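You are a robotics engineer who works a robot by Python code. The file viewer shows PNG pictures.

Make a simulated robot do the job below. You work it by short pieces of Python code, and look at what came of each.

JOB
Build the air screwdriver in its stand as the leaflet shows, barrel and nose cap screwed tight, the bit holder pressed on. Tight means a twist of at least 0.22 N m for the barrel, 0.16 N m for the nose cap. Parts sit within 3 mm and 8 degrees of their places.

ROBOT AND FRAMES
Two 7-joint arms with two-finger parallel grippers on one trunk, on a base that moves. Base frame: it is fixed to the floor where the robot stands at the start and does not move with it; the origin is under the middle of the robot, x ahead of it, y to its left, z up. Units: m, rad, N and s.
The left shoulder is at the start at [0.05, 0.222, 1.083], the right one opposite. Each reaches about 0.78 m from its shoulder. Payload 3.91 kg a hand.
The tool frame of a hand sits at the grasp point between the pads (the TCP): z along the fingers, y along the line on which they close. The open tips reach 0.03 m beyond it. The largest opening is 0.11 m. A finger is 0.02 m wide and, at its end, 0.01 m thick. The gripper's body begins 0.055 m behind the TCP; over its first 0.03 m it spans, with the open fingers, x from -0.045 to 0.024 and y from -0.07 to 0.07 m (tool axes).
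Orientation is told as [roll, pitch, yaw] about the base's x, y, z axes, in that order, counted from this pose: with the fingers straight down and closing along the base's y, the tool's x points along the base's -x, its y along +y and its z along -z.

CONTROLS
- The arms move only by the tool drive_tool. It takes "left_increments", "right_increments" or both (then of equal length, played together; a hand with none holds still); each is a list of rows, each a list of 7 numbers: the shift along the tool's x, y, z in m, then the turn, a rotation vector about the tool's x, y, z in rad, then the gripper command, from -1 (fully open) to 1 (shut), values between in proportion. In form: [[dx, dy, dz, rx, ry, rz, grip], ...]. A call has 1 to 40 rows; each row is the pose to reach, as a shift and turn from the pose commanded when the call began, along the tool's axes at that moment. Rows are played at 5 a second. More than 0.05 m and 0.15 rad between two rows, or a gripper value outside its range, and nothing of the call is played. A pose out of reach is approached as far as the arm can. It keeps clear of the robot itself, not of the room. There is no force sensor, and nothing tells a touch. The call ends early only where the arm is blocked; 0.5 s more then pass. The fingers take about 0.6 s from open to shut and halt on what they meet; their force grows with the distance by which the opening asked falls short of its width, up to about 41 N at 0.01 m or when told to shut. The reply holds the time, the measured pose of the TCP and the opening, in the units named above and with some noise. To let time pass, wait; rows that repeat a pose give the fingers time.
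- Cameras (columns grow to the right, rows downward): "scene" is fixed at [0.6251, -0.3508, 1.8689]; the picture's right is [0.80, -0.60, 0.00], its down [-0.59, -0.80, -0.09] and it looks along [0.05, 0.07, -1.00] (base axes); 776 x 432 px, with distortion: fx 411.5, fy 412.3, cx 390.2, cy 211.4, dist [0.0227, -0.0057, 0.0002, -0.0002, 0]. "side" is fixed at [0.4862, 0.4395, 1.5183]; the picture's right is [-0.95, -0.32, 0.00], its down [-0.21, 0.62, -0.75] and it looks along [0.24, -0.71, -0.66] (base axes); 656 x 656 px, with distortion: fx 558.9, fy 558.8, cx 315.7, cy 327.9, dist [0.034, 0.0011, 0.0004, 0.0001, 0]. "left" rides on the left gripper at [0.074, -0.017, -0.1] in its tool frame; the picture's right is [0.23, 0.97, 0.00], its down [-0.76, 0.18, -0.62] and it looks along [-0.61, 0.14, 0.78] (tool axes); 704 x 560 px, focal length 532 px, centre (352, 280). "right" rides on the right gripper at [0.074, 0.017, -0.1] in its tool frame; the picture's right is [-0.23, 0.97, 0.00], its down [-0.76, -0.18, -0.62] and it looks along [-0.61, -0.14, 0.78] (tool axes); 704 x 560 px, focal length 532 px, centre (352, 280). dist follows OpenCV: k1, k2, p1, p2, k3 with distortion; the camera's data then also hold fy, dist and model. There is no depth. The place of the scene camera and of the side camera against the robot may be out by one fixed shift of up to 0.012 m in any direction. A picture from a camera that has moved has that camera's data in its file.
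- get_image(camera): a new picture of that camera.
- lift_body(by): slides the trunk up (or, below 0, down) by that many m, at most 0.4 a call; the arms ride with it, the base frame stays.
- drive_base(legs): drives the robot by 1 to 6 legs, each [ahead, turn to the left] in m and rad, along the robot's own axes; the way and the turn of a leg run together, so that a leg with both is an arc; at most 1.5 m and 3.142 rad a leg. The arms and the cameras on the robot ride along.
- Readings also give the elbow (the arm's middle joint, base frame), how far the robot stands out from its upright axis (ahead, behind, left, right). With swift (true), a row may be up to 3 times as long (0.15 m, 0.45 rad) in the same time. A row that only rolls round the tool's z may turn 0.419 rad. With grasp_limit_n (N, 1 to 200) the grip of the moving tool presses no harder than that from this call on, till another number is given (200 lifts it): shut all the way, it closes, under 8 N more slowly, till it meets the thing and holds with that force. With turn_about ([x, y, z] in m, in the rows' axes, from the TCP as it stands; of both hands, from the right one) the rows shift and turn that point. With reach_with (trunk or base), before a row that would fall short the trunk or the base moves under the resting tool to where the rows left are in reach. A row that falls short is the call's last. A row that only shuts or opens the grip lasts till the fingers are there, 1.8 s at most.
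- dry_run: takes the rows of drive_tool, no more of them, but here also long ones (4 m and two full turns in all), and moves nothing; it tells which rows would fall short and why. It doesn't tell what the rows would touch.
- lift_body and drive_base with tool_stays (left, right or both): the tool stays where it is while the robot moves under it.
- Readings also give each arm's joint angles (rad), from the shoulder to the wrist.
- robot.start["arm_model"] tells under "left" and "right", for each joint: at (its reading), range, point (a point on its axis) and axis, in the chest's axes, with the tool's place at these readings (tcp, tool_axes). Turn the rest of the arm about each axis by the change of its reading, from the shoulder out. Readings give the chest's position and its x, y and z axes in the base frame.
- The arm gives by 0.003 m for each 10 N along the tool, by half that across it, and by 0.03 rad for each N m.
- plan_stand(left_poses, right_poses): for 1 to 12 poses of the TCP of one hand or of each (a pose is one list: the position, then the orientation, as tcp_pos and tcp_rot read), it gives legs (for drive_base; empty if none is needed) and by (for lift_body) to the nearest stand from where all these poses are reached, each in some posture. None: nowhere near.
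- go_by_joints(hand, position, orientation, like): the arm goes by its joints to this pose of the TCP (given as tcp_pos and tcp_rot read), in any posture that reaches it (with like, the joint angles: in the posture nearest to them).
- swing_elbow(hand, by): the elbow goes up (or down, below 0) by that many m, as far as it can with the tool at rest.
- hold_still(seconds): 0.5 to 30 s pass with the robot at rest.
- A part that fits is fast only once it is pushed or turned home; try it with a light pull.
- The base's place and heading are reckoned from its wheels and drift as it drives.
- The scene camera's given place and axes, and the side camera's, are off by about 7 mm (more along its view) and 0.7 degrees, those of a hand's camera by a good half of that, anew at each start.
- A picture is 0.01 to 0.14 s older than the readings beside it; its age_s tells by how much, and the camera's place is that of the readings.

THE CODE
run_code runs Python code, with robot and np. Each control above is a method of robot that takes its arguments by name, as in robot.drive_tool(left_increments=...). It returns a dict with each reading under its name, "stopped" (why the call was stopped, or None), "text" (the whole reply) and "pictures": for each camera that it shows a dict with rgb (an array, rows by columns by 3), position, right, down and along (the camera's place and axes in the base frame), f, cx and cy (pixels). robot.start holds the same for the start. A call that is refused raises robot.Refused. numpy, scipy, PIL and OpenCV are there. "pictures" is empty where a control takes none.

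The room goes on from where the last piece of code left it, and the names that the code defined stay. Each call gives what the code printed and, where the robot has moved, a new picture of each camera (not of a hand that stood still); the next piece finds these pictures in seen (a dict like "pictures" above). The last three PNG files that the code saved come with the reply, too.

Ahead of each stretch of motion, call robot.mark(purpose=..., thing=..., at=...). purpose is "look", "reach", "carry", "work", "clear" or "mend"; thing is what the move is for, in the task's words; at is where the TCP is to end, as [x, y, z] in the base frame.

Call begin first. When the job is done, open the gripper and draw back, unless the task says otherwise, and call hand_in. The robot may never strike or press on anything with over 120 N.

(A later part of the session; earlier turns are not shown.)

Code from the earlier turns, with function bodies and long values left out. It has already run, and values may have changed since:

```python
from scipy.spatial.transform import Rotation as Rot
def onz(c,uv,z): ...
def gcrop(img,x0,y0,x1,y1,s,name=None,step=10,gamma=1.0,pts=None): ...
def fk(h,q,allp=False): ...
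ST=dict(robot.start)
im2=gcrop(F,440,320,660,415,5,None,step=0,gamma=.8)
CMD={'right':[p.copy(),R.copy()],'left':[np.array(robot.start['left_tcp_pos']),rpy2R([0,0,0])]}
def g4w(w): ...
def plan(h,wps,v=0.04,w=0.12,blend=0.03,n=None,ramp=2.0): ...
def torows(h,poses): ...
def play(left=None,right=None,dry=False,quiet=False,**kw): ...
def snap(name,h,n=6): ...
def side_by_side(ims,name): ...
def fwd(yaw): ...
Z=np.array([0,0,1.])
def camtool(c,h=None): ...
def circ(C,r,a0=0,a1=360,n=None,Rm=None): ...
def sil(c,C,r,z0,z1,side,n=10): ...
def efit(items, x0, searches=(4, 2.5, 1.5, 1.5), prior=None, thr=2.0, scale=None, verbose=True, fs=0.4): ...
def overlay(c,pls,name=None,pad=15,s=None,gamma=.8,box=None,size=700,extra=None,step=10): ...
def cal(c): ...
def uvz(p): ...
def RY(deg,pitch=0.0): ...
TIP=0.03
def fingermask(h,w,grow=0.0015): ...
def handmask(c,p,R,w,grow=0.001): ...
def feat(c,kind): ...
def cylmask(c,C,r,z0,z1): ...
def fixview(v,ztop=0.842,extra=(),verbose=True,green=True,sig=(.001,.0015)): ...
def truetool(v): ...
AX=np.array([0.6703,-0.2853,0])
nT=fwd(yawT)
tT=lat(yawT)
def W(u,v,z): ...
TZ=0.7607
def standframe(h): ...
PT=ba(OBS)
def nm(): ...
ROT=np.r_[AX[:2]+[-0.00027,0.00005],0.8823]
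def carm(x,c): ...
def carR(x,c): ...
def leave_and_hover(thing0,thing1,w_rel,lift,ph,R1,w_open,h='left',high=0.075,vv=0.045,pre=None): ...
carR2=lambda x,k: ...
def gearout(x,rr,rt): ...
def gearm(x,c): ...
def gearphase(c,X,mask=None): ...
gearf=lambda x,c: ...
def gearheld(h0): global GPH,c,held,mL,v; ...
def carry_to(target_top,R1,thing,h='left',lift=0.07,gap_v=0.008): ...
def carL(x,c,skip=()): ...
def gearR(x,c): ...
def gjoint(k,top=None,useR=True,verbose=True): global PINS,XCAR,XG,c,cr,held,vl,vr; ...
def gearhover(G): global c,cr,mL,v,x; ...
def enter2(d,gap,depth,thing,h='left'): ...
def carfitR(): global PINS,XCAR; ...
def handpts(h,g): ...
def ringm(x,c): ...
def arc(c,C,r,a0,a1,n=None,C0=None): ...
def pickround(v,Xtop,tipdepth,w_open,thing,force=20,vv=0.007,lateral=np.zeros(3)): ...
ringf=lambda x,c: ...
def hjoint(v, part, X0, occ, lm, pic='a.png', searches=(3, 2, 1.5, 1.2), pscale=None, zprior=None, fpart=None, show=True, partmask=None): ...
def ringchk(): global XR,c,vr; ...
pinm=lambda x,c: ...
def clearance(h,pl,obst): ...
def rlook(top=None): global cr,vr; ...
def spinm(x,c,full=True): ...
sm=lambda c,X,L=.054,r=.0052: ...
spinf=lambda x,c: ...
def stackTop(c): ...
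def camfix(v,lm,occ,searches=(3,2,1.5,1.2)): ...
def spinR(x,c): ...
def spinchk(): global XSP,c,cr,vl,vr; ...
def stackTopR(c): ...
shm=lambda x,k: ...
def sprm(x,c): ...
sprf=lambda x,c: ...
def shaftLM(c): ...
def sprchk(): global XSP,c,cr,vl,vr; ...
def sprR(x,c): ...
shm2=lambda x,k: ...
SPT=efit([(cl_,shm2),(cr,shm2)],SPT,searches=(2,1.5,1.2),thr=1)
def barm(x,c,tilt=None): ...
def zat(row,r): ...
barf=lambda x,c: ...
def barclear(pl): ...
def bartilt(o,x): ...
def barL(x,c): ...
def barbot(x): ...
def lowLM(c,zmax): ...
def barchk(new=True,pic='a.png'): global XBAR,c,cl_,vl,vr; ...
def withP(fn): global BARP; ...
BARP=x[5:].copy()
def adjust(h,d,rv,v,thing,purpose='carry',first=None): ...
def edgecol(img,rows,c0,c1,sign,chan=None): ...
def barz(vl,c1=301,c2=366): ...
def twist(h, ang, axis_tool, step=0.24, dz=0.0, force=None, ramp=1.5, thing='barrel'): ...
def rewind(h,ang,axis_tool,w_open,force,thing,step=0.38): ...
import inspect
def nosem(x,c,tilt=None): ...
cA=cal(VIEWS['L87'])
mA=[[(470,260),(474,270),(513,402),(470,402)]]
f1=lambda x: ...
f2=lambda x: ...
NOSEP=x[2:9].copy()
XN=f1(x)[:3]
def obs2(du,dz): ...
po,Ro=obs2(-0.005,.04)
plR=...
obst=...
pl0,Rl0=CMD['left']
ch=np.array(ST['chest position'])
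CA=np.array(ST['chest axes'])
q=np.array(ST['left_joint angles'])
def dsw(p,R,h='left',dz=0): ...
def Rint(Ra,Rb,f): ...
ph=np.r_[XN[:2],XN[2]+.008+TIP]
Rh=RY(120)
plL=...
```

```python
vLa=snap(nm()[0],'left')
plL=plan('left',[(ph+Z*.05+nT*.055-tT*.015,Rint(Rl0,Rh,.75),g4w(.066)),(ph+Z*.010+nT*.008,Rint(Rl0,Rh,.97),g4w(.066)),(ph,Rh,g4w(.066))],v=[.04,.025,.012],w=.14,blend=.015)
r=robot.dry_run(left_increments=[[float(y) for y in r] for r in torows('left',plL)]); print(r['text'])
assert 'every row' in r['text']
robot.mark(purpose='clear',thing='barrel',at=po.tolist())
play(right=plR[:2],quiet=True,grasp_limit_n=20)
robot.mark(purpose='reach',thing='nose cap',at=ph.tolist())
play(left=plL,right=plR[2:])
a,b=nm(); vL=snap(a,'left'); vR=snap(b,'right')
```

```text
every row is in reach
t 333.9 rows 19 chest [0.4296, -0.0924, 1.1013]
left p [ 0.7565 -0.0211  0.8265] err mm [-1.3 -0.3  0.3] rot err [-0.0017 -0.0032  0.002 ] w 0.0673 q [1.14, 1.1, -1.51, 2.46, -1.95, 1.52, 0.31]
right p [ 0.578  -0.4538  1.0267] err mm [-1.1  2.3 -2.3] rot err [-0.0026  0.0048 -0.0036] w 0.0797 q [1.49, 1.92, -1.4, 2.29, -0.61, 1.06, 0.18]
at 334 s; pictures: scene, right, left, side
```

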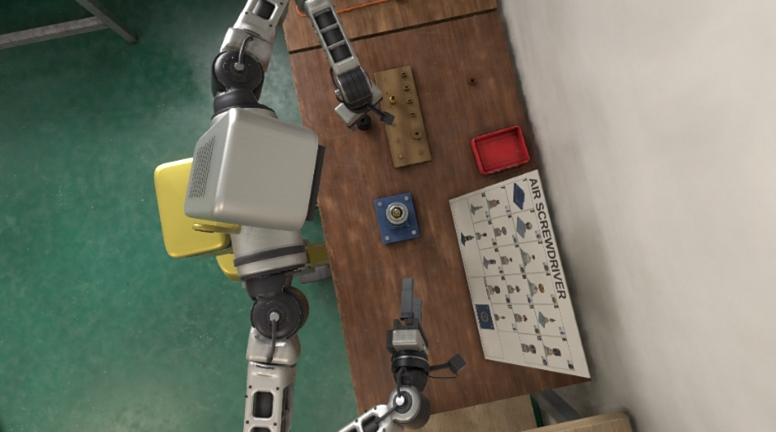

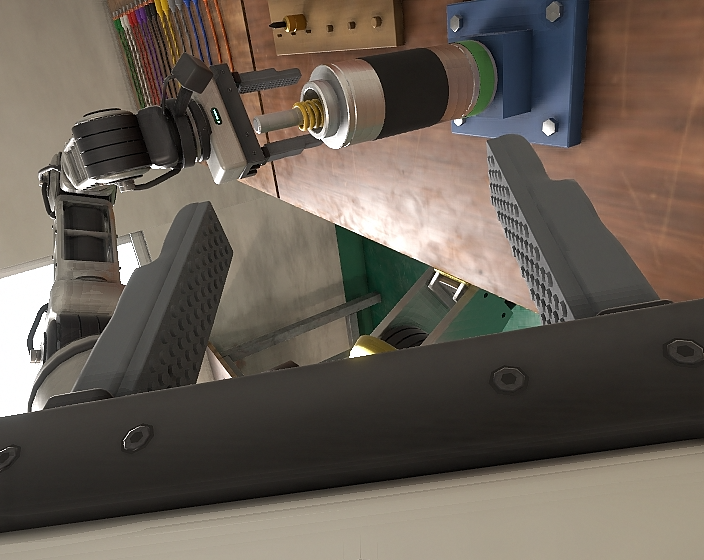

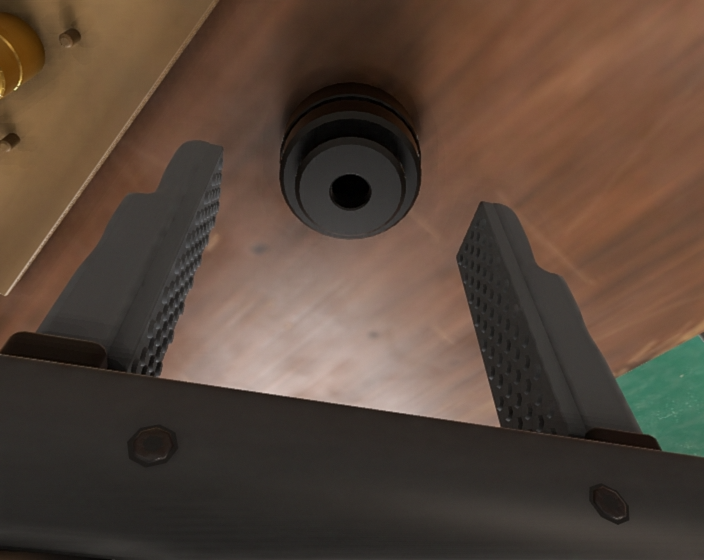

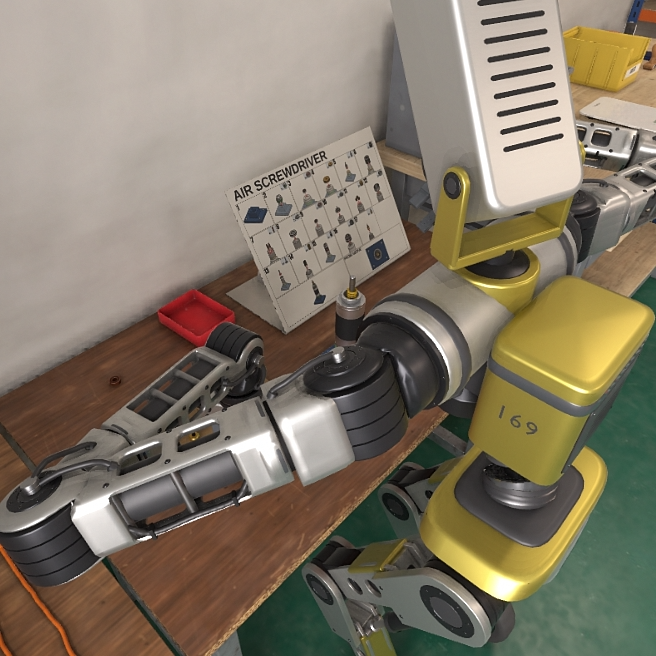

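```python
c=cal(vL); nosef=lambda x,c: nosem(np.r_[x[:3],NOSEP],c,x[3:5] if len(x)>3 else None)
X0=onz(c,np.array([350.,190.5]),XN[2]); print(X0)
x=efit([(c,lambda x,c:nosem(np.r_[x[:2],TZ+NOSEP[6],NOSEP],c),None)],X0[:2],searches=(3,2,1.5),thr=.5)
x3=efit([(c,nosef,None)],np.r_[x,XN[2]],searches=(2,1.5),thr=.5)
im1=overlay(c,nosef(x3,c),gamma=.5,size=700)
XN2=x3.copy(); pt,Rt=truetool(vL); print('rel tool',(Rt.T@(XN2-pt)*1000).round(1))
cR=fixview(vR,0.847,extra=[cylmask(cal(vR),AX,.028,.83,.98)],green=False)
xb=efit([(cR,barL,fingermask('right',vR['w']))],np.r_[ROT[:2],.9335],searches=(3,2,1.5),thr=1)
print((xb[:2]-AX[:2])*1000)
im2=overlay(cR,barL(xb,cR)+[circ([SPT[0],SPT[1],.972],.004)],gamma=.7,size=1000)
side_by_side([im1,im2],'a.png')
```

```text
[ 0.75692859 -0.02203327  0.78824715]
n [160] of [164] med 0.44 x [0.7568, -0.0215] sd mm [0.02, 0.03]
n [161] of [164] med 0.36 x [0.7567, -0.0212, 0.7873] sd mm [0.03, 0.06, 0.14]
rel tool [ 0.2  0.5 37.9]
fix right [-0.  -1.2  0.1 -1.5  0.4  0.4] n [20, 60] true-cmd [-0.53  1.58 -2.15] [-4.1  3.3 -2.8]
Traceback (most recent call last):
  File "code206", line 9, in <module>
    xb=efit([(cR,barL,fingermask('right',vR['w']))],np.r_[ROT[:2],.9335],searches=(3,2,1.5),thr=1)
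  File "code18", line 53, in efit
    for pl in it[1](x,c):
              ~~~~~^^^^^
  File "code171", line 7, in barL
    return bartilt(o,x)
  File "code171", line 3, in bartilt
    C=np.array(x[:3]); Rm=Rot.from_rotvec([x[3],x[4],0]).as_matrix(); return [(p-C)@Rm.T+C for p in o]
                                           ~^^^
IndexError: index 3 is out of bounds for axis 0 with size 3
at 334 s; pictures: none, as the robot has not moved
```

```python
xb=efit([(cR,barL,fingermask('right',vR['w']))],np.r_[ROT[:2],.9335,0,0],searches=(3,2,1.5),thr=1,prior=lambda x:x[3:5]/.003*.4)
print((xb[:2]-AX[:2])*1000)
im2=overlay(cR,barL(xb,cR)+[circ([SPT[0],SPT[1],.972],.004)],gamma=.7,size=1000)
side_by_side([im1,im2],'a.png')
```

```text
n [170] of [170] med 0.2 x [0.6702, -0.2841, 0.9332, -0.0053, -0.0037] sd mm [0.14, 0.41, 0.26, 2.47, 1.21]
[-0.12594837  1.19427009]
at 334 s; pictures: a.png
```

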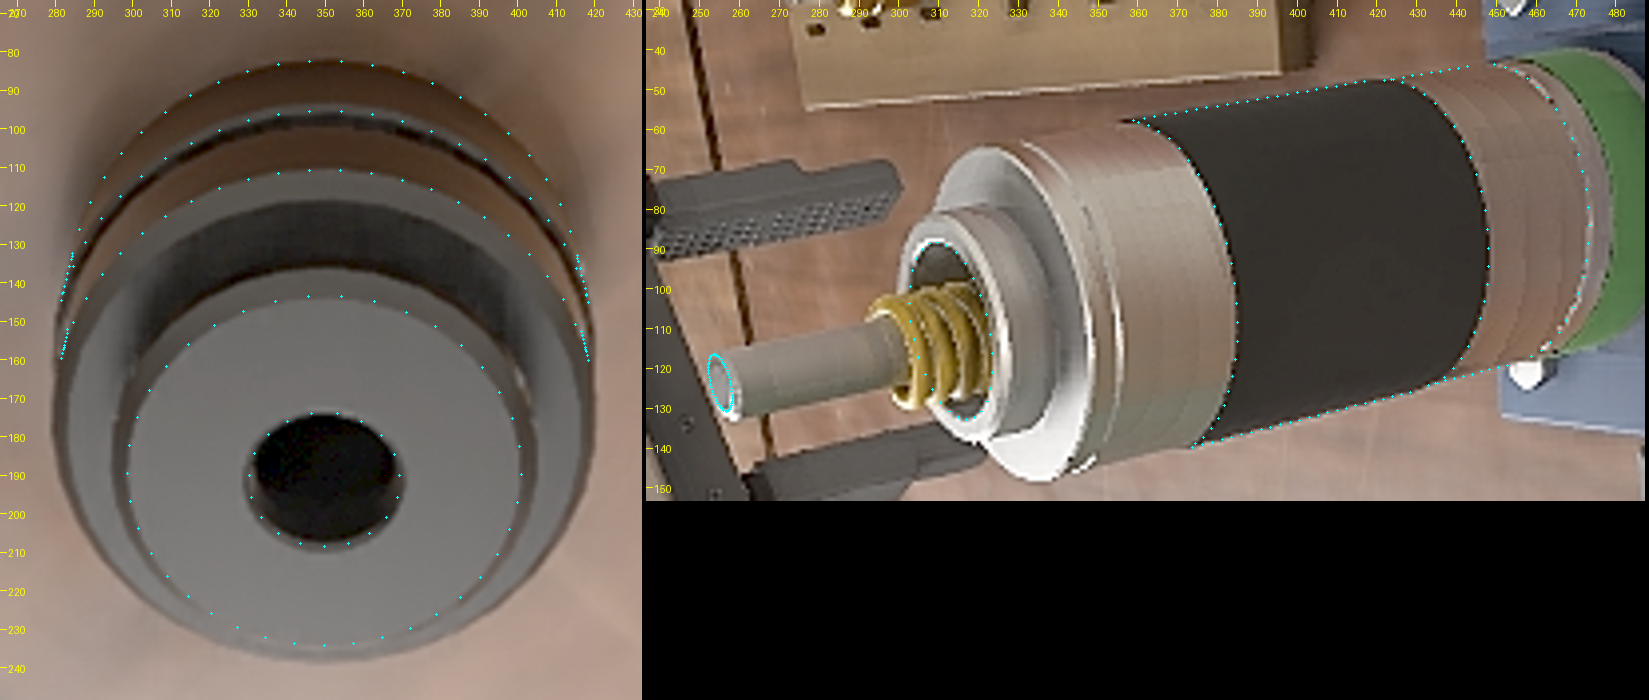

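```python
def nosem(x,c,tilt=None):
    C=np.array(x[:3]); rh,rt,r1,h1,r2,h2,H=x[3:10]
    o=[arc(c,C,rh,-180,180,n=20),arc(c,C,rt,-180,180,n=40),arc(c,C-Z*H,r1,-55,55,n=24),arc(c,C-Z*h1,r1,-55,55,n=24),arc(c,C-Z*h2,r2,-70,70,n=24)]
    if tilt is not None:
        Rm=Rot.from_rotvec([tilt[0],tilt[1],0]).as_matrix(); o=[(p-C)@Rm.T+C for p in o]
    return o
c=cal(vL); P0=NOSEP.copy(); P0[0]=.0060; P0[1]=.0147
x=efit([(c,lambda x,c:nosem(np.r_[x[:2],TZ+x[8],x[2:9]],c),None),(cA,lambda x,c:nosem(np.r_[x[9:11],TZ+x[8],x[2:9]],c)[1:],mA)],np.r_[XN2[:2],P0,XN[:2]],searches=(2,1.5,1.2),thr=.5)
im1=overlay(c,nosem(np.r_[x[:2],TZ+x[8],x[2:9]],c),gamma=.5,size=700)
NOSEP=x[2:9].copy(); XN2=np.r_[x[:2],TZ+x[8]]
def spm(x,c): 
    C=np.array(x[:3]); return [arc(c,C,.004,-180,180,n=16)]+[sil(c,C,.005,C[2]-.018,C[2]-.002,s,10) for s in(1,-1)]
cLa=fixview(vLa,0.847,extra=[cylmask(cal(vLa),AX,.036,.83,.98)],green=False)
xs=efit([(cR,spm,None),(cLa,spm,None)],np.r_[SPT[:2],.972],searches=(3,2,1.5),thr=.7); print((xs[:2]-AX[:2])*1000)
xb2=efit([(cR,barL,fingermask('right',vR['w'])),(cLa,barL,fingermask('left',vLa['w'])+handmask(cLa,np.array([.670,-.2856,.9294]),RY(176),.05,.002))],np.r_[ROT[:2],.9335,0,0],searches=(3,2,1.5),thr=1,prior=lambda x:x[3:5]/.003*.4); print((xb2[:2]-AX[:2])*1000)
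side_by_side([im1,overlay(cR,spm(xs,cR),size=450),overlay(cLa,spm(xs,cLa),size=450)],'a.png')
```

```text
n [129, 99] of [132, 112] med 0.19 x [0.7567, -0.0214, 0.0058, 0.0145, 0.0218, 0.0161, 0.0209, 0.007, 0.0275, 0.7579, -0.0208] sd mm [0.04, 0.08, 0.03, 0.03, 0.1, 0.13, 0.07, 0.12, 0.13, 0.05, 0.14]
fix left [ 0.1 -0.8 -1.8 -0.1  0.1  1.6] n [50, 50] true-cmd [-0.36 -1.46 -1.66] [ 0.3 -1.9  1.8]
n [36, 18] of [36, 36] med 0.21 x [0.6691, -0.2837, 0.9721] sd mm [0.08, 0.22, 0.08]
[-1.18686289  1.56891973]
n [167, 127] of [170, 170] med 0.29 x [0.67, -0.2854, 0.934, -0.0006, -0.0039] sd mm [0.07, 0.09, 0.04, 1.36, 1.04]
[-0.3100754  -0.09283265]
at 334 s; pictures: a.png
```

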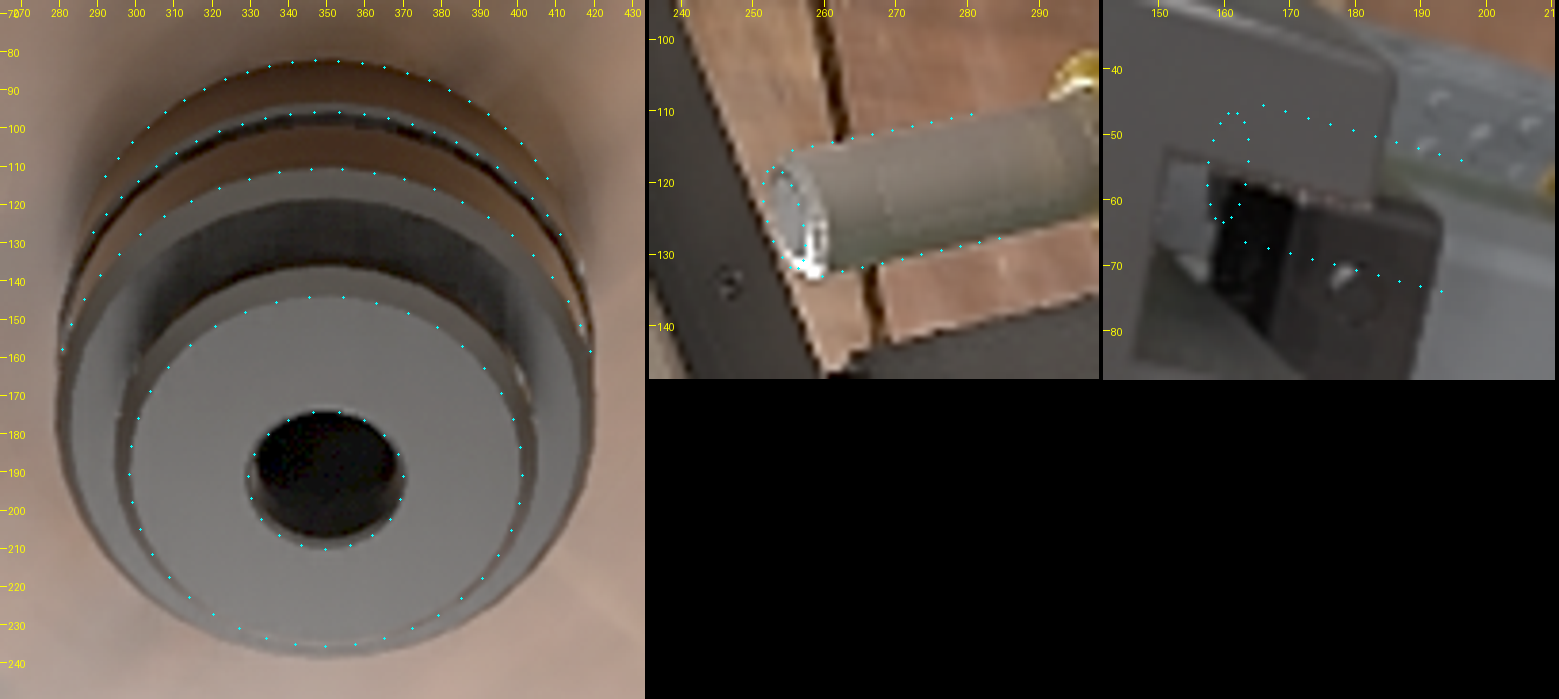

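```python
XN2=np.array([0.7567,-0.0213,0.7878])
pickround(vL,XN2,.0232,.058,'nose cap',force=20,vv=.008)
vL=snap(nm()[0],'left')
```

```text
shift [ -0.4  -0.4 -30.6]
t 336.5 rows 8 chest [0.4296, -0.0925, 1.1013]
left p [ 0.7549 -0.0199  0.7946] err mm [-1.8  1.4  0. ] rot err [ 0.0001 -0.001   0.    ] w 0.0434 q [1.06, 1.08, -1.56, 2.41, -2.06, 1.46, 0.3]
at 337 s; pictures: scene, left, side
```

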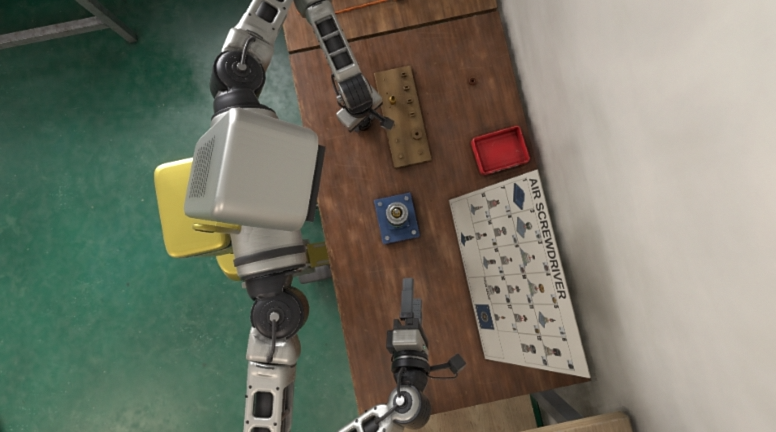

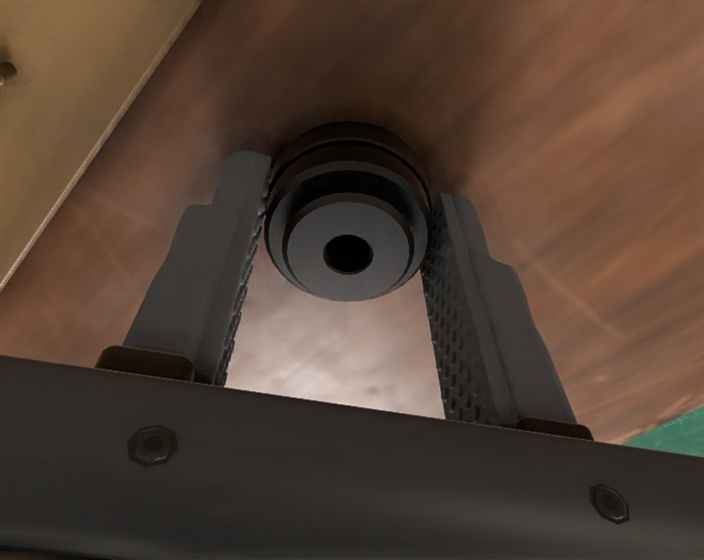

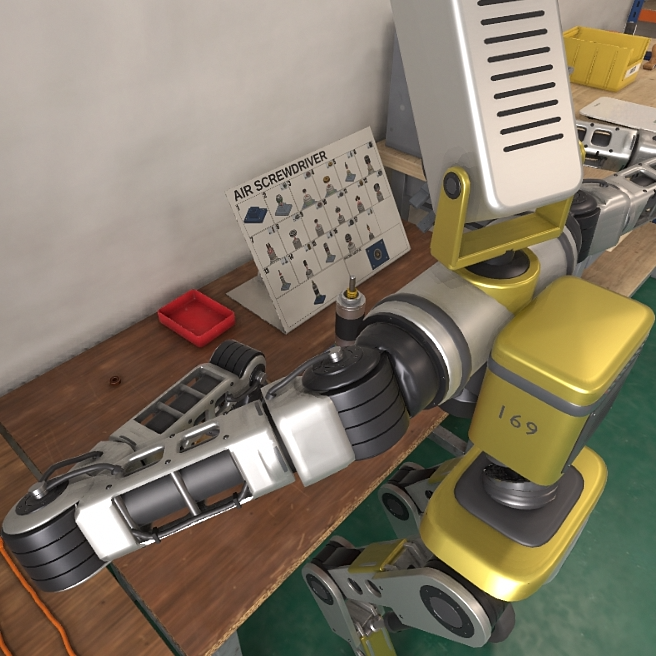

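```python
c=cal(vL); X0=onz(c,np.array([348.5,255.]),.7878)
x=efit([(c,nosef,fingermask('left',vL['w'],.0005))],np.r_[X0,0,0],searches=(3,2,1.5,1.2),thr=.5,prior=lambda x:x[3:5]/.01*.4)
pt,Rt=truetool(vL); held=Rt.T@(x[:3]-pt); print('held',(held*1000).round(2),'axis in tool',(Rt.T@(Rot.from_rotvec([x[3],x[4],0]).as_matrix()@Z)).round(4))
overlay(c,nosef(x,c),'a.png',gamma=.5,size=700)
standframe('left'); p0,R0=CMD['left']; R1=RY(190)
TOPH=.972+.008+NOSEP[6]
tgt=np.r_[AX[:2]+np.array([-.001,.0]),TOPH]; ptg=tgt-R1@held
w1=p0+Z*.035+nT*.004-tT*.004; w2=W(.735,.215,.915); w3=ptg+Z*.02+tT*.06
plC=plan('left',[(w1,),(w2,Rint(R0,R1,.4)),(w3,Rint(R0,R1,.9)),(ptg+Z*.012,R1),(ptg,R1)],v=[.02,.04,.045,.025,.008],blend=.02)
print(len(plC),[dsw(p,R).round(3) for p,R,g in plC]); print(clearance('left',plC,{k:v for k,v in obst.items() if k!='nose'}))
print([np.round(uvz(p),3).tolist() for p,R,g in plC])
r=robot.dry_run(left_increments=[[float(y) for y in r] for r in torows('left',plC)]); print(r['text'])
```

```text
n [129] of [132] med 0.28 x [0.7555, -0.0207, 0.7888, -0.0029, -0.0003] sd mm [0.03, 0.05, 0.1, 1.68, 2.32]
held [ 0.67 -0.13  6.34] axis in tool [-1.4e-03 -1.0e-04 -1.0e+00]
17 [np.float64(0.251), np.float64(0.246), np.float64(0.243), np.float64(0.247), np.float64(0.255), np.float64(0.267), np.float64(0.279), np.float64(0.29), np.float64(0.304), np.float64(0.321), np.float64(0.34), np.float64(0.361), np.float64(0.378), np.float64(0.395), np.float64(0.401), np.float64(0.4), np.float64(0.4)]
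{'barrel': (0.0599, 16), 'neck': (0.0499, 16), 'spindle': (0.0109, 16), 'bit': (0.0448, 0), 'leaflet': (0.2297, 16)}
[[0.696, 0.3, 0.8], [0.698, 0.299, 0.815], [0.702, 0.291, 0.834], [0.71, 0.273, 0.855], [0.718, 0.253, 0.876], [0.727, 0.233, 0.896], [0.734, 0.212, 0.917], [0.733, 0.187, 0.94], [0.732, 0.162, 0.963], [0.73, 0.137, 0.986], [0.728, 0.111, 1.009], [0.727, 0.085, 1.029], [0.726, 0.06, 1.031], [0.726, 0.036, 1.027], [0.726, 0.025, 1.022], [0.726, 0.024, 1.016], [0.726, 0.024, 1.014]]
every row is in reach
at 337 s; pictures: scene, side, a.png
```

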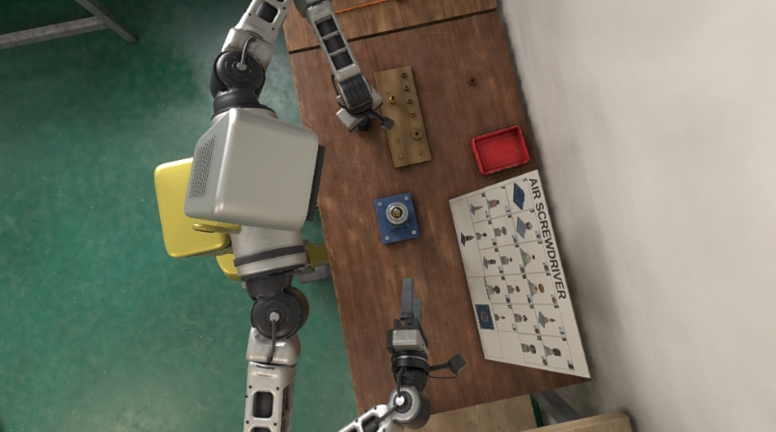

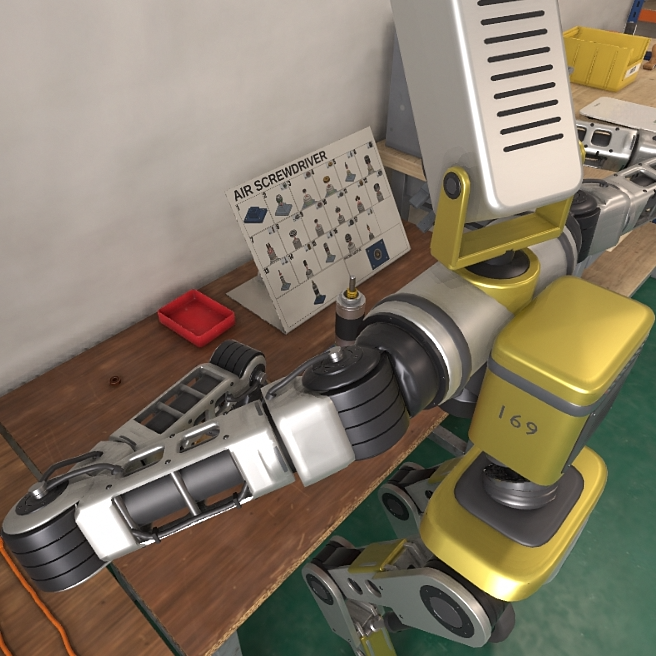

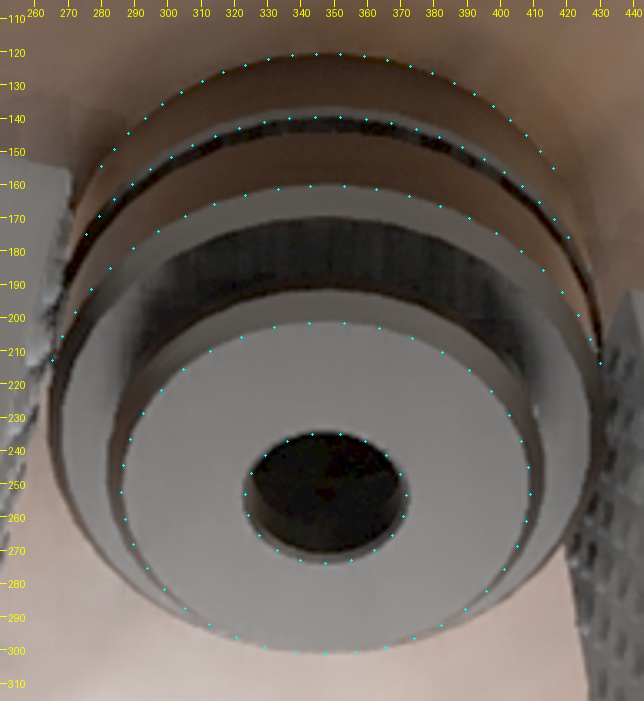

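```python
robot.mark(purpose='carry',thing='nose cap',at=ptg.tolist())
play(left=plC)
a,b=nm(); vL=snap(a,'left'); vR=snap(b,'right')
```

```text
t 340.3 rows 17 chest [0.43, -0.0915, 1.101]
left p [ 0.6657 -0.2863  1.0146] err mm [-2.9 -1.1  0.7] rot err [-0.0051  0.0003 -0.0027] w 0.0432 q [1.81, 0.02, -1.43, 1.78, -1.31, 1.66, 1.96]
at 340 s; pictures: scene, left, side
```

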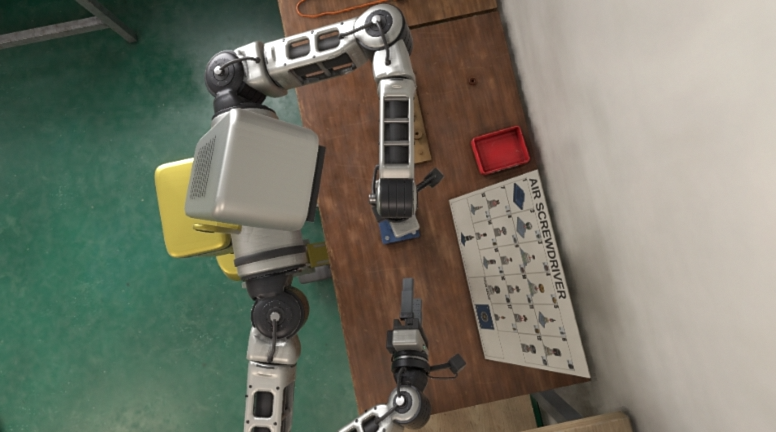

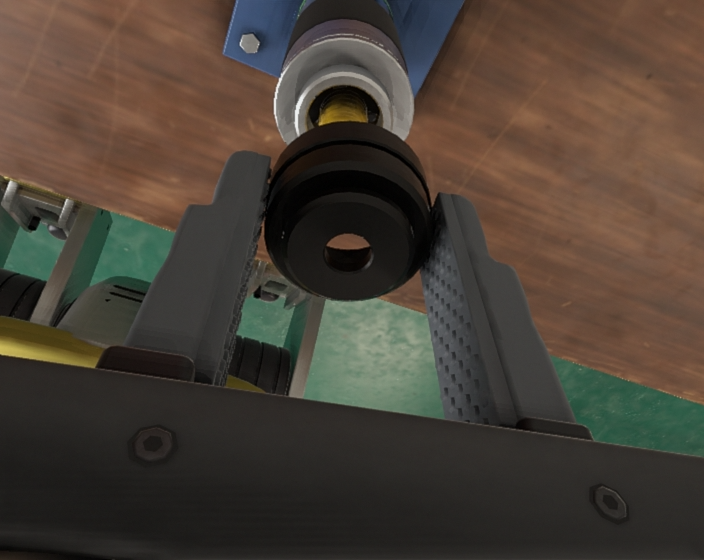

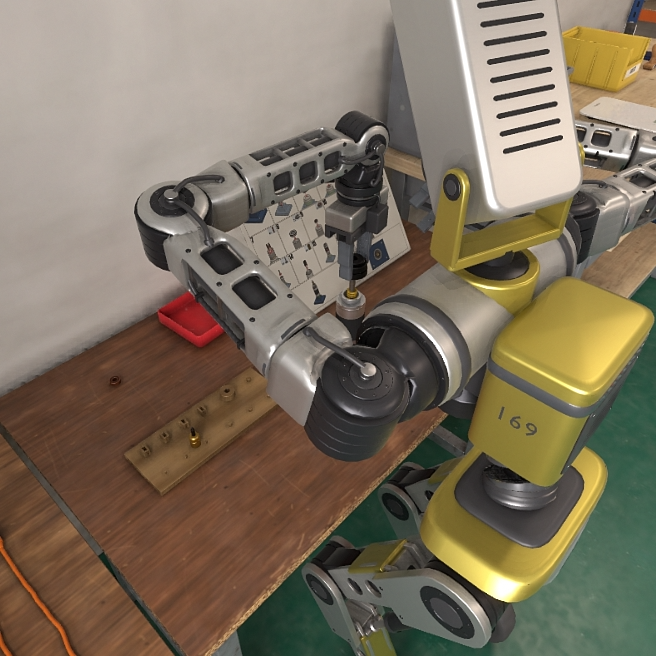

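```python
BT=np.r_[ROT[:2],.9338,0,0]
def neckL(c,full=True):
    C=BT[:3]; rb,rn,hs,rf,rB,d1,d2,H,rS=BARP
    return [arc(c,C,rb,-180,180,n=30),arc(c,C,rn,-180,180,n=30),arc(c,C-Z*d1,rS,-70,70,n=24),arc(c,C-Z*d2,rS,-70,70,n=24),arc(c,C-Z*H,rB,-70,70,n=24)]+[sil(c,C,rS,C[2]-d2+.002,C[2]-d1-.002,s,24) for s in(1,-1)]
def capocc(c,top,p,R,w,own=False):
    o=[cylmask(c,top,.0228,top[2]-.0285,top[2]+.001)]
    if not own: o+=handmask(c,p,R,w,.002)
    return o
def nosefit(vL,vR,pic='a.png',spin=True):
    pt,Rt=truetool(vL) if 'e' in vL else camtool(vL); top=pt+Rt@held
    cL,LL=camfix(vL,neckL,lambda c:capocc(c,top,pt,Rt,vL['w'],True)); nL=[int(o[2].sum()) for o in efit.obs]
    pt,Rt=truetool(vL); top=pt+Rt@held
    cR,LR=camfix(vR,neckL,lambda c:capocc(c,top,pt,Rt,vL['w'])); nR=[int(o[2].sum()) for o in efit.obs]
    print('n',nL,nR,'true-cmd',((pt-vL['cmd'][0])*1000).round(2),(Rot.from_matrix(Rt@vL['cmd'][1].T).as_rotvec()*1000).round(1))
    return cL,cR,LL,LR,pt,Rt,top
cL,cR,LL,LR,pt,Rt,top=nosefit(vL,vR)
print('top-ROT',((top[:2]-ROT[:2])*1000).round(2),top[2])
side_by_side([overlay(cL,LL+nosef(top,cL),gamma=.6,size=800),overlay(cR,LR[:3]+nosef(top,cR)+spm(xs,cR),gamma=.6,size=900)],'a.png')
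```

```text
n [27, 18, 123] [20, 58, 177] true-cmd [-1.71 -0.94 -0.96] [-4.7  0.7 -2.9]
top-ROT [-2.44 -1.02] 1.0065789093214315
at 340 s; pictures: a.png
```

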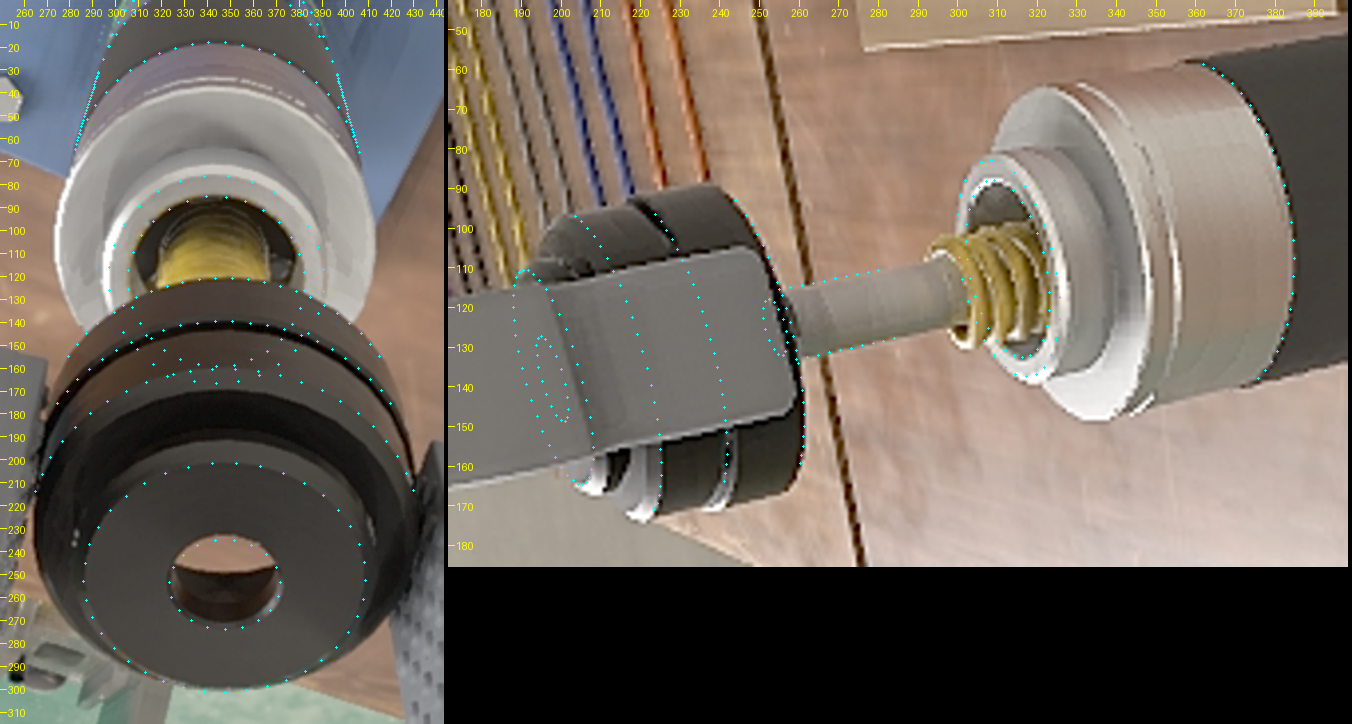

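```python
def noses(x,c):
    C=np.array(x[:3]); rh,rt,r1,h1,r2,h2,H=NOSEP
    return [arc(c,C-Z*H,r1,-85,85,n=40)]+[sil(c,C,r1,C[2]-H+.001,C[2]-h1-.002,s,14) for s in(1,-1)]+[sil(c,C,r2,C[2]-h1+.002,C[2]-h2-.001,s,10) for s in(1,-1)]
d=(ROT[:2]-cR['position'][:2]); d/=np.linalg.norm(d); lat=np.array([-d[1],d[0]]); print('view dir',d,'lat',lat)
hm=handmask(cR,pt,Rt,vL['w'],.0005)[:4]
hmn=handmask(cR,pt,Rt,vL['w'],.0005)
near=[m for m in hmn]
xc=efit([(cR,lambda x,c:noses(np.r_[top[:2]+lat*x[0],x[1]],c),near)],[0,top[2]],searches=(3,2,1.5),thr=.7); print('cap lat vs left estimate',xc[0]*1000,'lat vs ROT',((top[:2]-ROT[:2])@lat+xc[0])*1000)
def shaft(x,c,z0,z1): 
    C=np.r_[ROT[:2]+lat*x[0],0]; return [sil(c,C,x[1],z0,z1,s,14) for s in(1,-1)]
for z0,z1 in[(.950,.958),(.958,.968)]:
    s=efit([(cR,lambda x,c:shaft(x,c,z0,z1),None)],[0.0005,.005],searches=(2.5,1.5,1.2),thr=.5,verbose=False); print(z0,z1,(s*1000).round(2))
ne=efit([(cR,lambda x,c:shaft(x,c,.926,.932),None)],[0.0,.017],searches=(2,1.5,1.2),thr=.5,verbose=False); print('neck',(ne*1000).round(2))
ne=efit([(cR,lambda x,c:shaft(x,c,.900,.918),None)],[0.0,.0249],searches=(2,1.5,1.2),thr=.5,verbose=False); print('body',(ne*1000).round(2))
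# spring in left camera
dl=(ROT[:2]-cL['position'][:2]); dl/=np.linalg.norm(dl); latL=np.array([-dl[1],dl[0]]); print(latL)
s=efit([(feat(cL,'brass'),lambda x,c:[sil(c,np.r_[ROT[:2]+latL*x[0],0],x[1],.928,.935,s,12) for s in(1,-1)],None)],[0,.0086],searches=(3,2,1.5),thr=.5); print('spring lat L',s*1000)
side_by_side([overlay(cR,noses(np.r_[top[:2]+lat*xc[0],xc[1]],cR),gamma=.6,size=700),gcrop(cL['rgb'],295,65,395,135,8,gamma=.7)],'a.png')
```

```text
view dir [0.29722169 0.9548085 ] lat [-0.9548085   0.29722169]
n [75] of [88] med 0.2 x [0.0004, 1.0066] sd mm [0.05, 0.06]
cap lat vs left estimate 0.36641031757673315 lat vs ROT 2.3926372089065375
0.95 0.958 [1.38 4.94]
0.958 0.968 [1.38 4.98]
neck [1.0e-02 1.7e+01]
body [-0.03 24.86]
[-0.04994407 -0.99875202]
n [24] of [24] med 0.1 x [-0.0004, 0.009] sd mm [0.04, 0.04]
spring lat L [-0.38235008  8.96592065]
at 340 s; pictures: a.png
```

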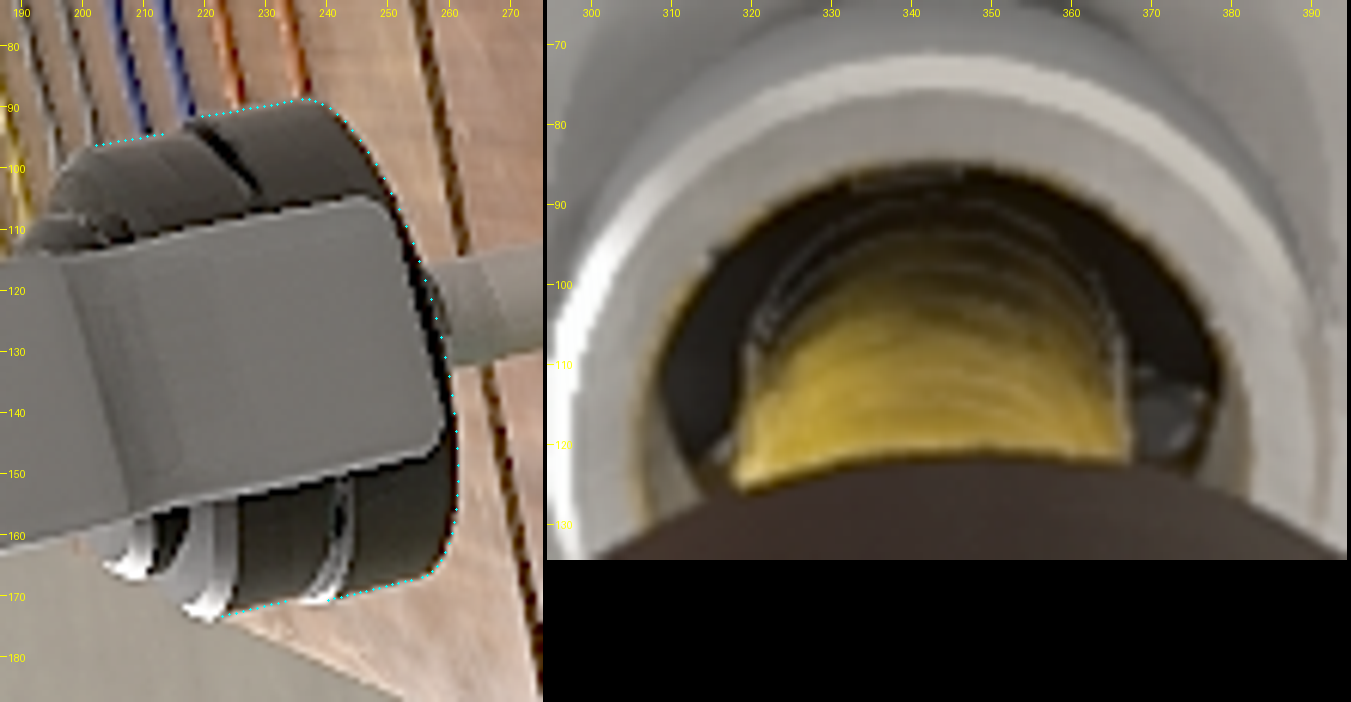

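```python
SPX=ROT[:2]+np.array([-.0013,.0004])
adjust('left',[.0002,.0005,-.0228],[0,0,0],.007,'nose cap')
a,b=nm(); vL=snap(a,'left'); vR=snap(b,'right')
def capcheck(pic='a.png'):
    global cL,cR,pt,Rt,top,xc
    cL,cR,LL,LR,pt,Rt,top=nosefit(vL,vR)
    xl=efit([(cL,nosef,fingermask('left',vL['w'],.0005))],top,searches=(2.5,1.5,1.2),thr=.4,prior=lambda x:[(x[2]-top[2])/.0003*.4],verbose=False)
    xc=efit([(cR,lambda x,c:noses(np.r_[xl[:2]+lat*x[0],x[1]],c),handmask(cR,pt,Rt,vL['w'],.0005))],[0,top[2]],searches=(3,2,1.5),thr=.7,verbose=False)
    print('L: top-ROT',((xl[:2]-ROT[:2])*1000).round(2),xl[2].round(4),'in tool',(Rt.T@(xl-pt)*1000).round(2),'| R lat extra',round(xc[0]*1000,2),'z',xc[1].round(4))
    side_by_side([overlay(cL,LL[:2]+nosef(xl,cL),gamma=.6,size=700),overlay(cR,LR[:3]+noses(np.r_[xl[:2]+lat*xc[0],xc[1]],cR),gamma=.6,size=900)],pic); return xl
xl=capcheck()
s=efit([(cR,lambda x,c:shaft(x,c,.945,.949),None)],[0.0013,.005],searches=(2,1.5,1.2),thr=.5,verbose=False); print('shaft',(s*1000).round(2))
```

```text
t 341.6 rows 5 chest [0.43, -0.0915, 1.101]
left p [ 0.6655 -0.2852  0.9908] err mm [-3.3 -0.5 -0.3] rot err [-0.0051  0.0003 -0.0037] w 0.0432 q [1.77, 0.02, -1.47, 1.8, -1.35, 1.62, 1.96]
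Traceback (most recent call last):
  File "code18", line 53, in efit
    for pl in it[1](x,c):
              ~~~~~^^^^^
  File "code55", line 6, in <lambda>
    it=[(mk(feat(c,'blue')),lambda x,c:platem(STAND,c),m),(mk(c),lambda x,c:stand_lines(STAND)[1],m)]
                                       ~~~~~~^^^^^^^^^
  File "code54", line 13, in platem
    pl,_,nr=stand_lines(s); return [p for p,n in zip(pl,nr) if (c['pos0']-p[0])@n<0.0]
            ~~~~~~~~~~~^^^
  File "code54", line 3, in stand_lines
    X,Y,yaw,zp,a_u,a_v,zb,b_u,b_v,rb=s[:10]; C=np.array([X,Y,0]); f,l=fwd(yaw),lat(yaw)
                                                                               ~~~^^^^^
TypeError: 'numpy.ndarray' object is not callable
at 342 s; pictures: scene, left, side
```

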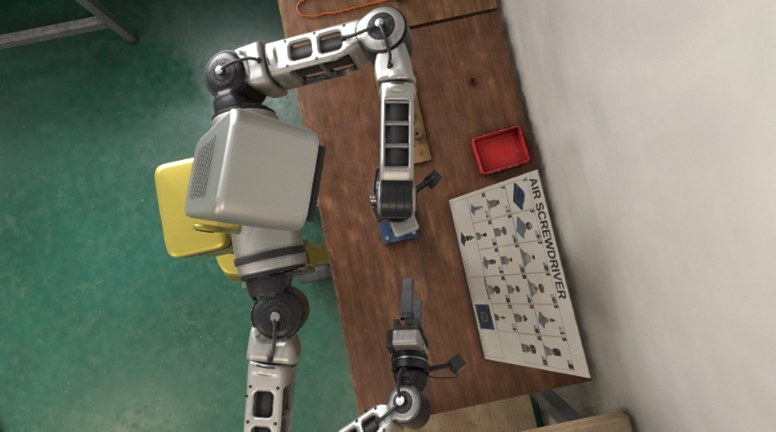

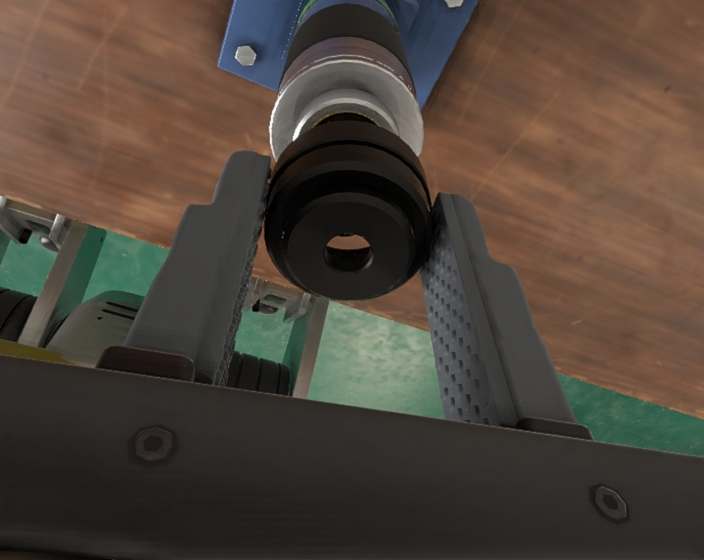

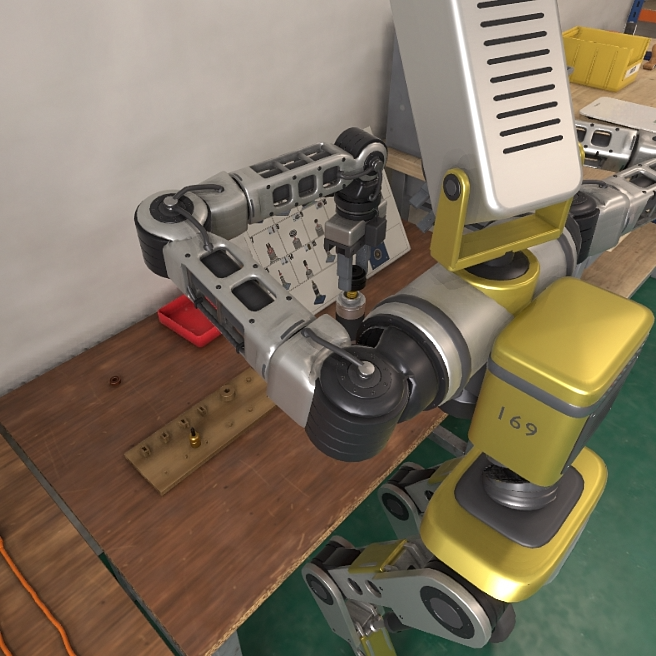

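```python
latR=lat.copy(); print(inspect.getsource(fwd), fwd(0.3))
def lat(y): return np.array([-np.sin(y),np.cos(y),0.])
def shaft(x,c,z0,z1): 
    C=np.r_[ROT[:2]+latR*x[0],0]; return [sil(c,C,x[1],z0,z1,s,14) for s in(1,-1)]
def capcheck(pic='a.png'):
    global cL,cR,pt,Rt,top,xc
    cL,cR,LL,LR,pt,Rt,top=nosefit(vL,vR)
    xl=efit([(cL,nosef,fingermask('left',vL['w'],.0005))],top,searches=(2.5,1.5,1.2),thr=.4,prior=lambda x:[(x[2]-top[2])/.0003*.4],verbose=False)
    xc=efit([(cR,lambda x,c:noses(np.r_[xl[:2]+latR*x[0],x[1]],c),handmask(cR,pt,Rt,vL['w'],.0005))],[0,top[2]],searches=(3,2,1.5),thr=.7,verbose=False)
    print('L: top-ROT',((xl[:2]-ROT[:2])*1000).round(2),xl[2].round(4),'in tool',(Rt.T@(xl-pt)*1000).round(2),'| R lat extra',round(xc[0]*1000,2),'z',xc[1].round(4))
    side_by_side([overlay(cL,LL[:2]+nosef(xl,cL),gamma=.6,size=700),overlay(cR,LR[:3]+noses(np.r_[xl[:2]+latR*xc[0],xc[1]],cR),gamma=.6,size=900)],pic); return xl
xl=capcheck()
s=efit([(cR,lambda x,c:shaft(x,c,.945,.949),None)],[0.0013,.005],searches=(2,1.5,1.2),thr=.5,verbose=False); print('shaft',(s*1000).round(2))
```

```text
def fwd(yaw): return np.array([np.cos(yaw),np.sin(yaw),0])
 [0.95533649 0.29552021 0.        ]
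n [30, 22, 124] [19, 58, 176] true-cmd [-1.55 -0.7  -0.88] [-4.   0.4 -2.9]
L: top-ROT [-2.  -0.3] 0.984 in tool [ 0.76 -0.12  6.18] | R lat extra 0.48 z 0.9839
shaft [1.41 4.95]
at 342 s; pictures: a.png
```

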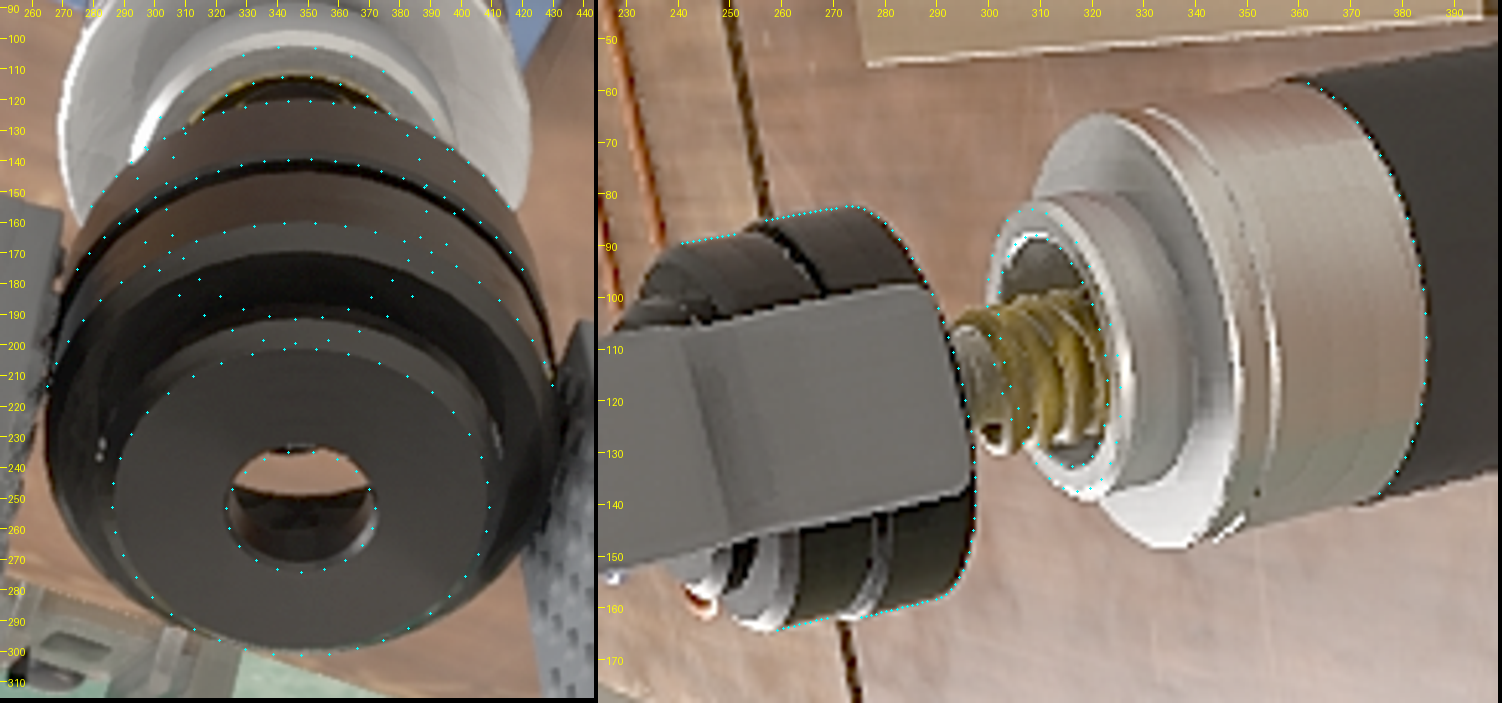

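```python
enter2([.00105,.0006],.0033,.0062,'nose cap')
a,b=nm(); vL=snap(a,'left'); vR=snap(b,'right')
xl=capcheck()
```

```text
t 343.3 rows 8 chest [0.4301, -0.0915, 1.101]
left p [ 0.6678 -0.2854  0.9818] err mm [-2.1 -1.3  0.2] rot err [-0.0046  0.0023 -0.0037] w 0.0432 q [1.76, 0.03, -1.49, 1.82, -1.37, 1.6, 1.97]
n [32, 24, 112] [20, 58, 148] true-cmd [-1.49 -0.32 -1.74] [-3.9  3.8 -4.3]
L: top-ROT [-1.41  0.7 ] 0.9726 in tool [ 0.27 -0.01  7.24] | R lat extra 0.19 z 0.9741
at 343 s; pictures: scene, left, side, a.png
```

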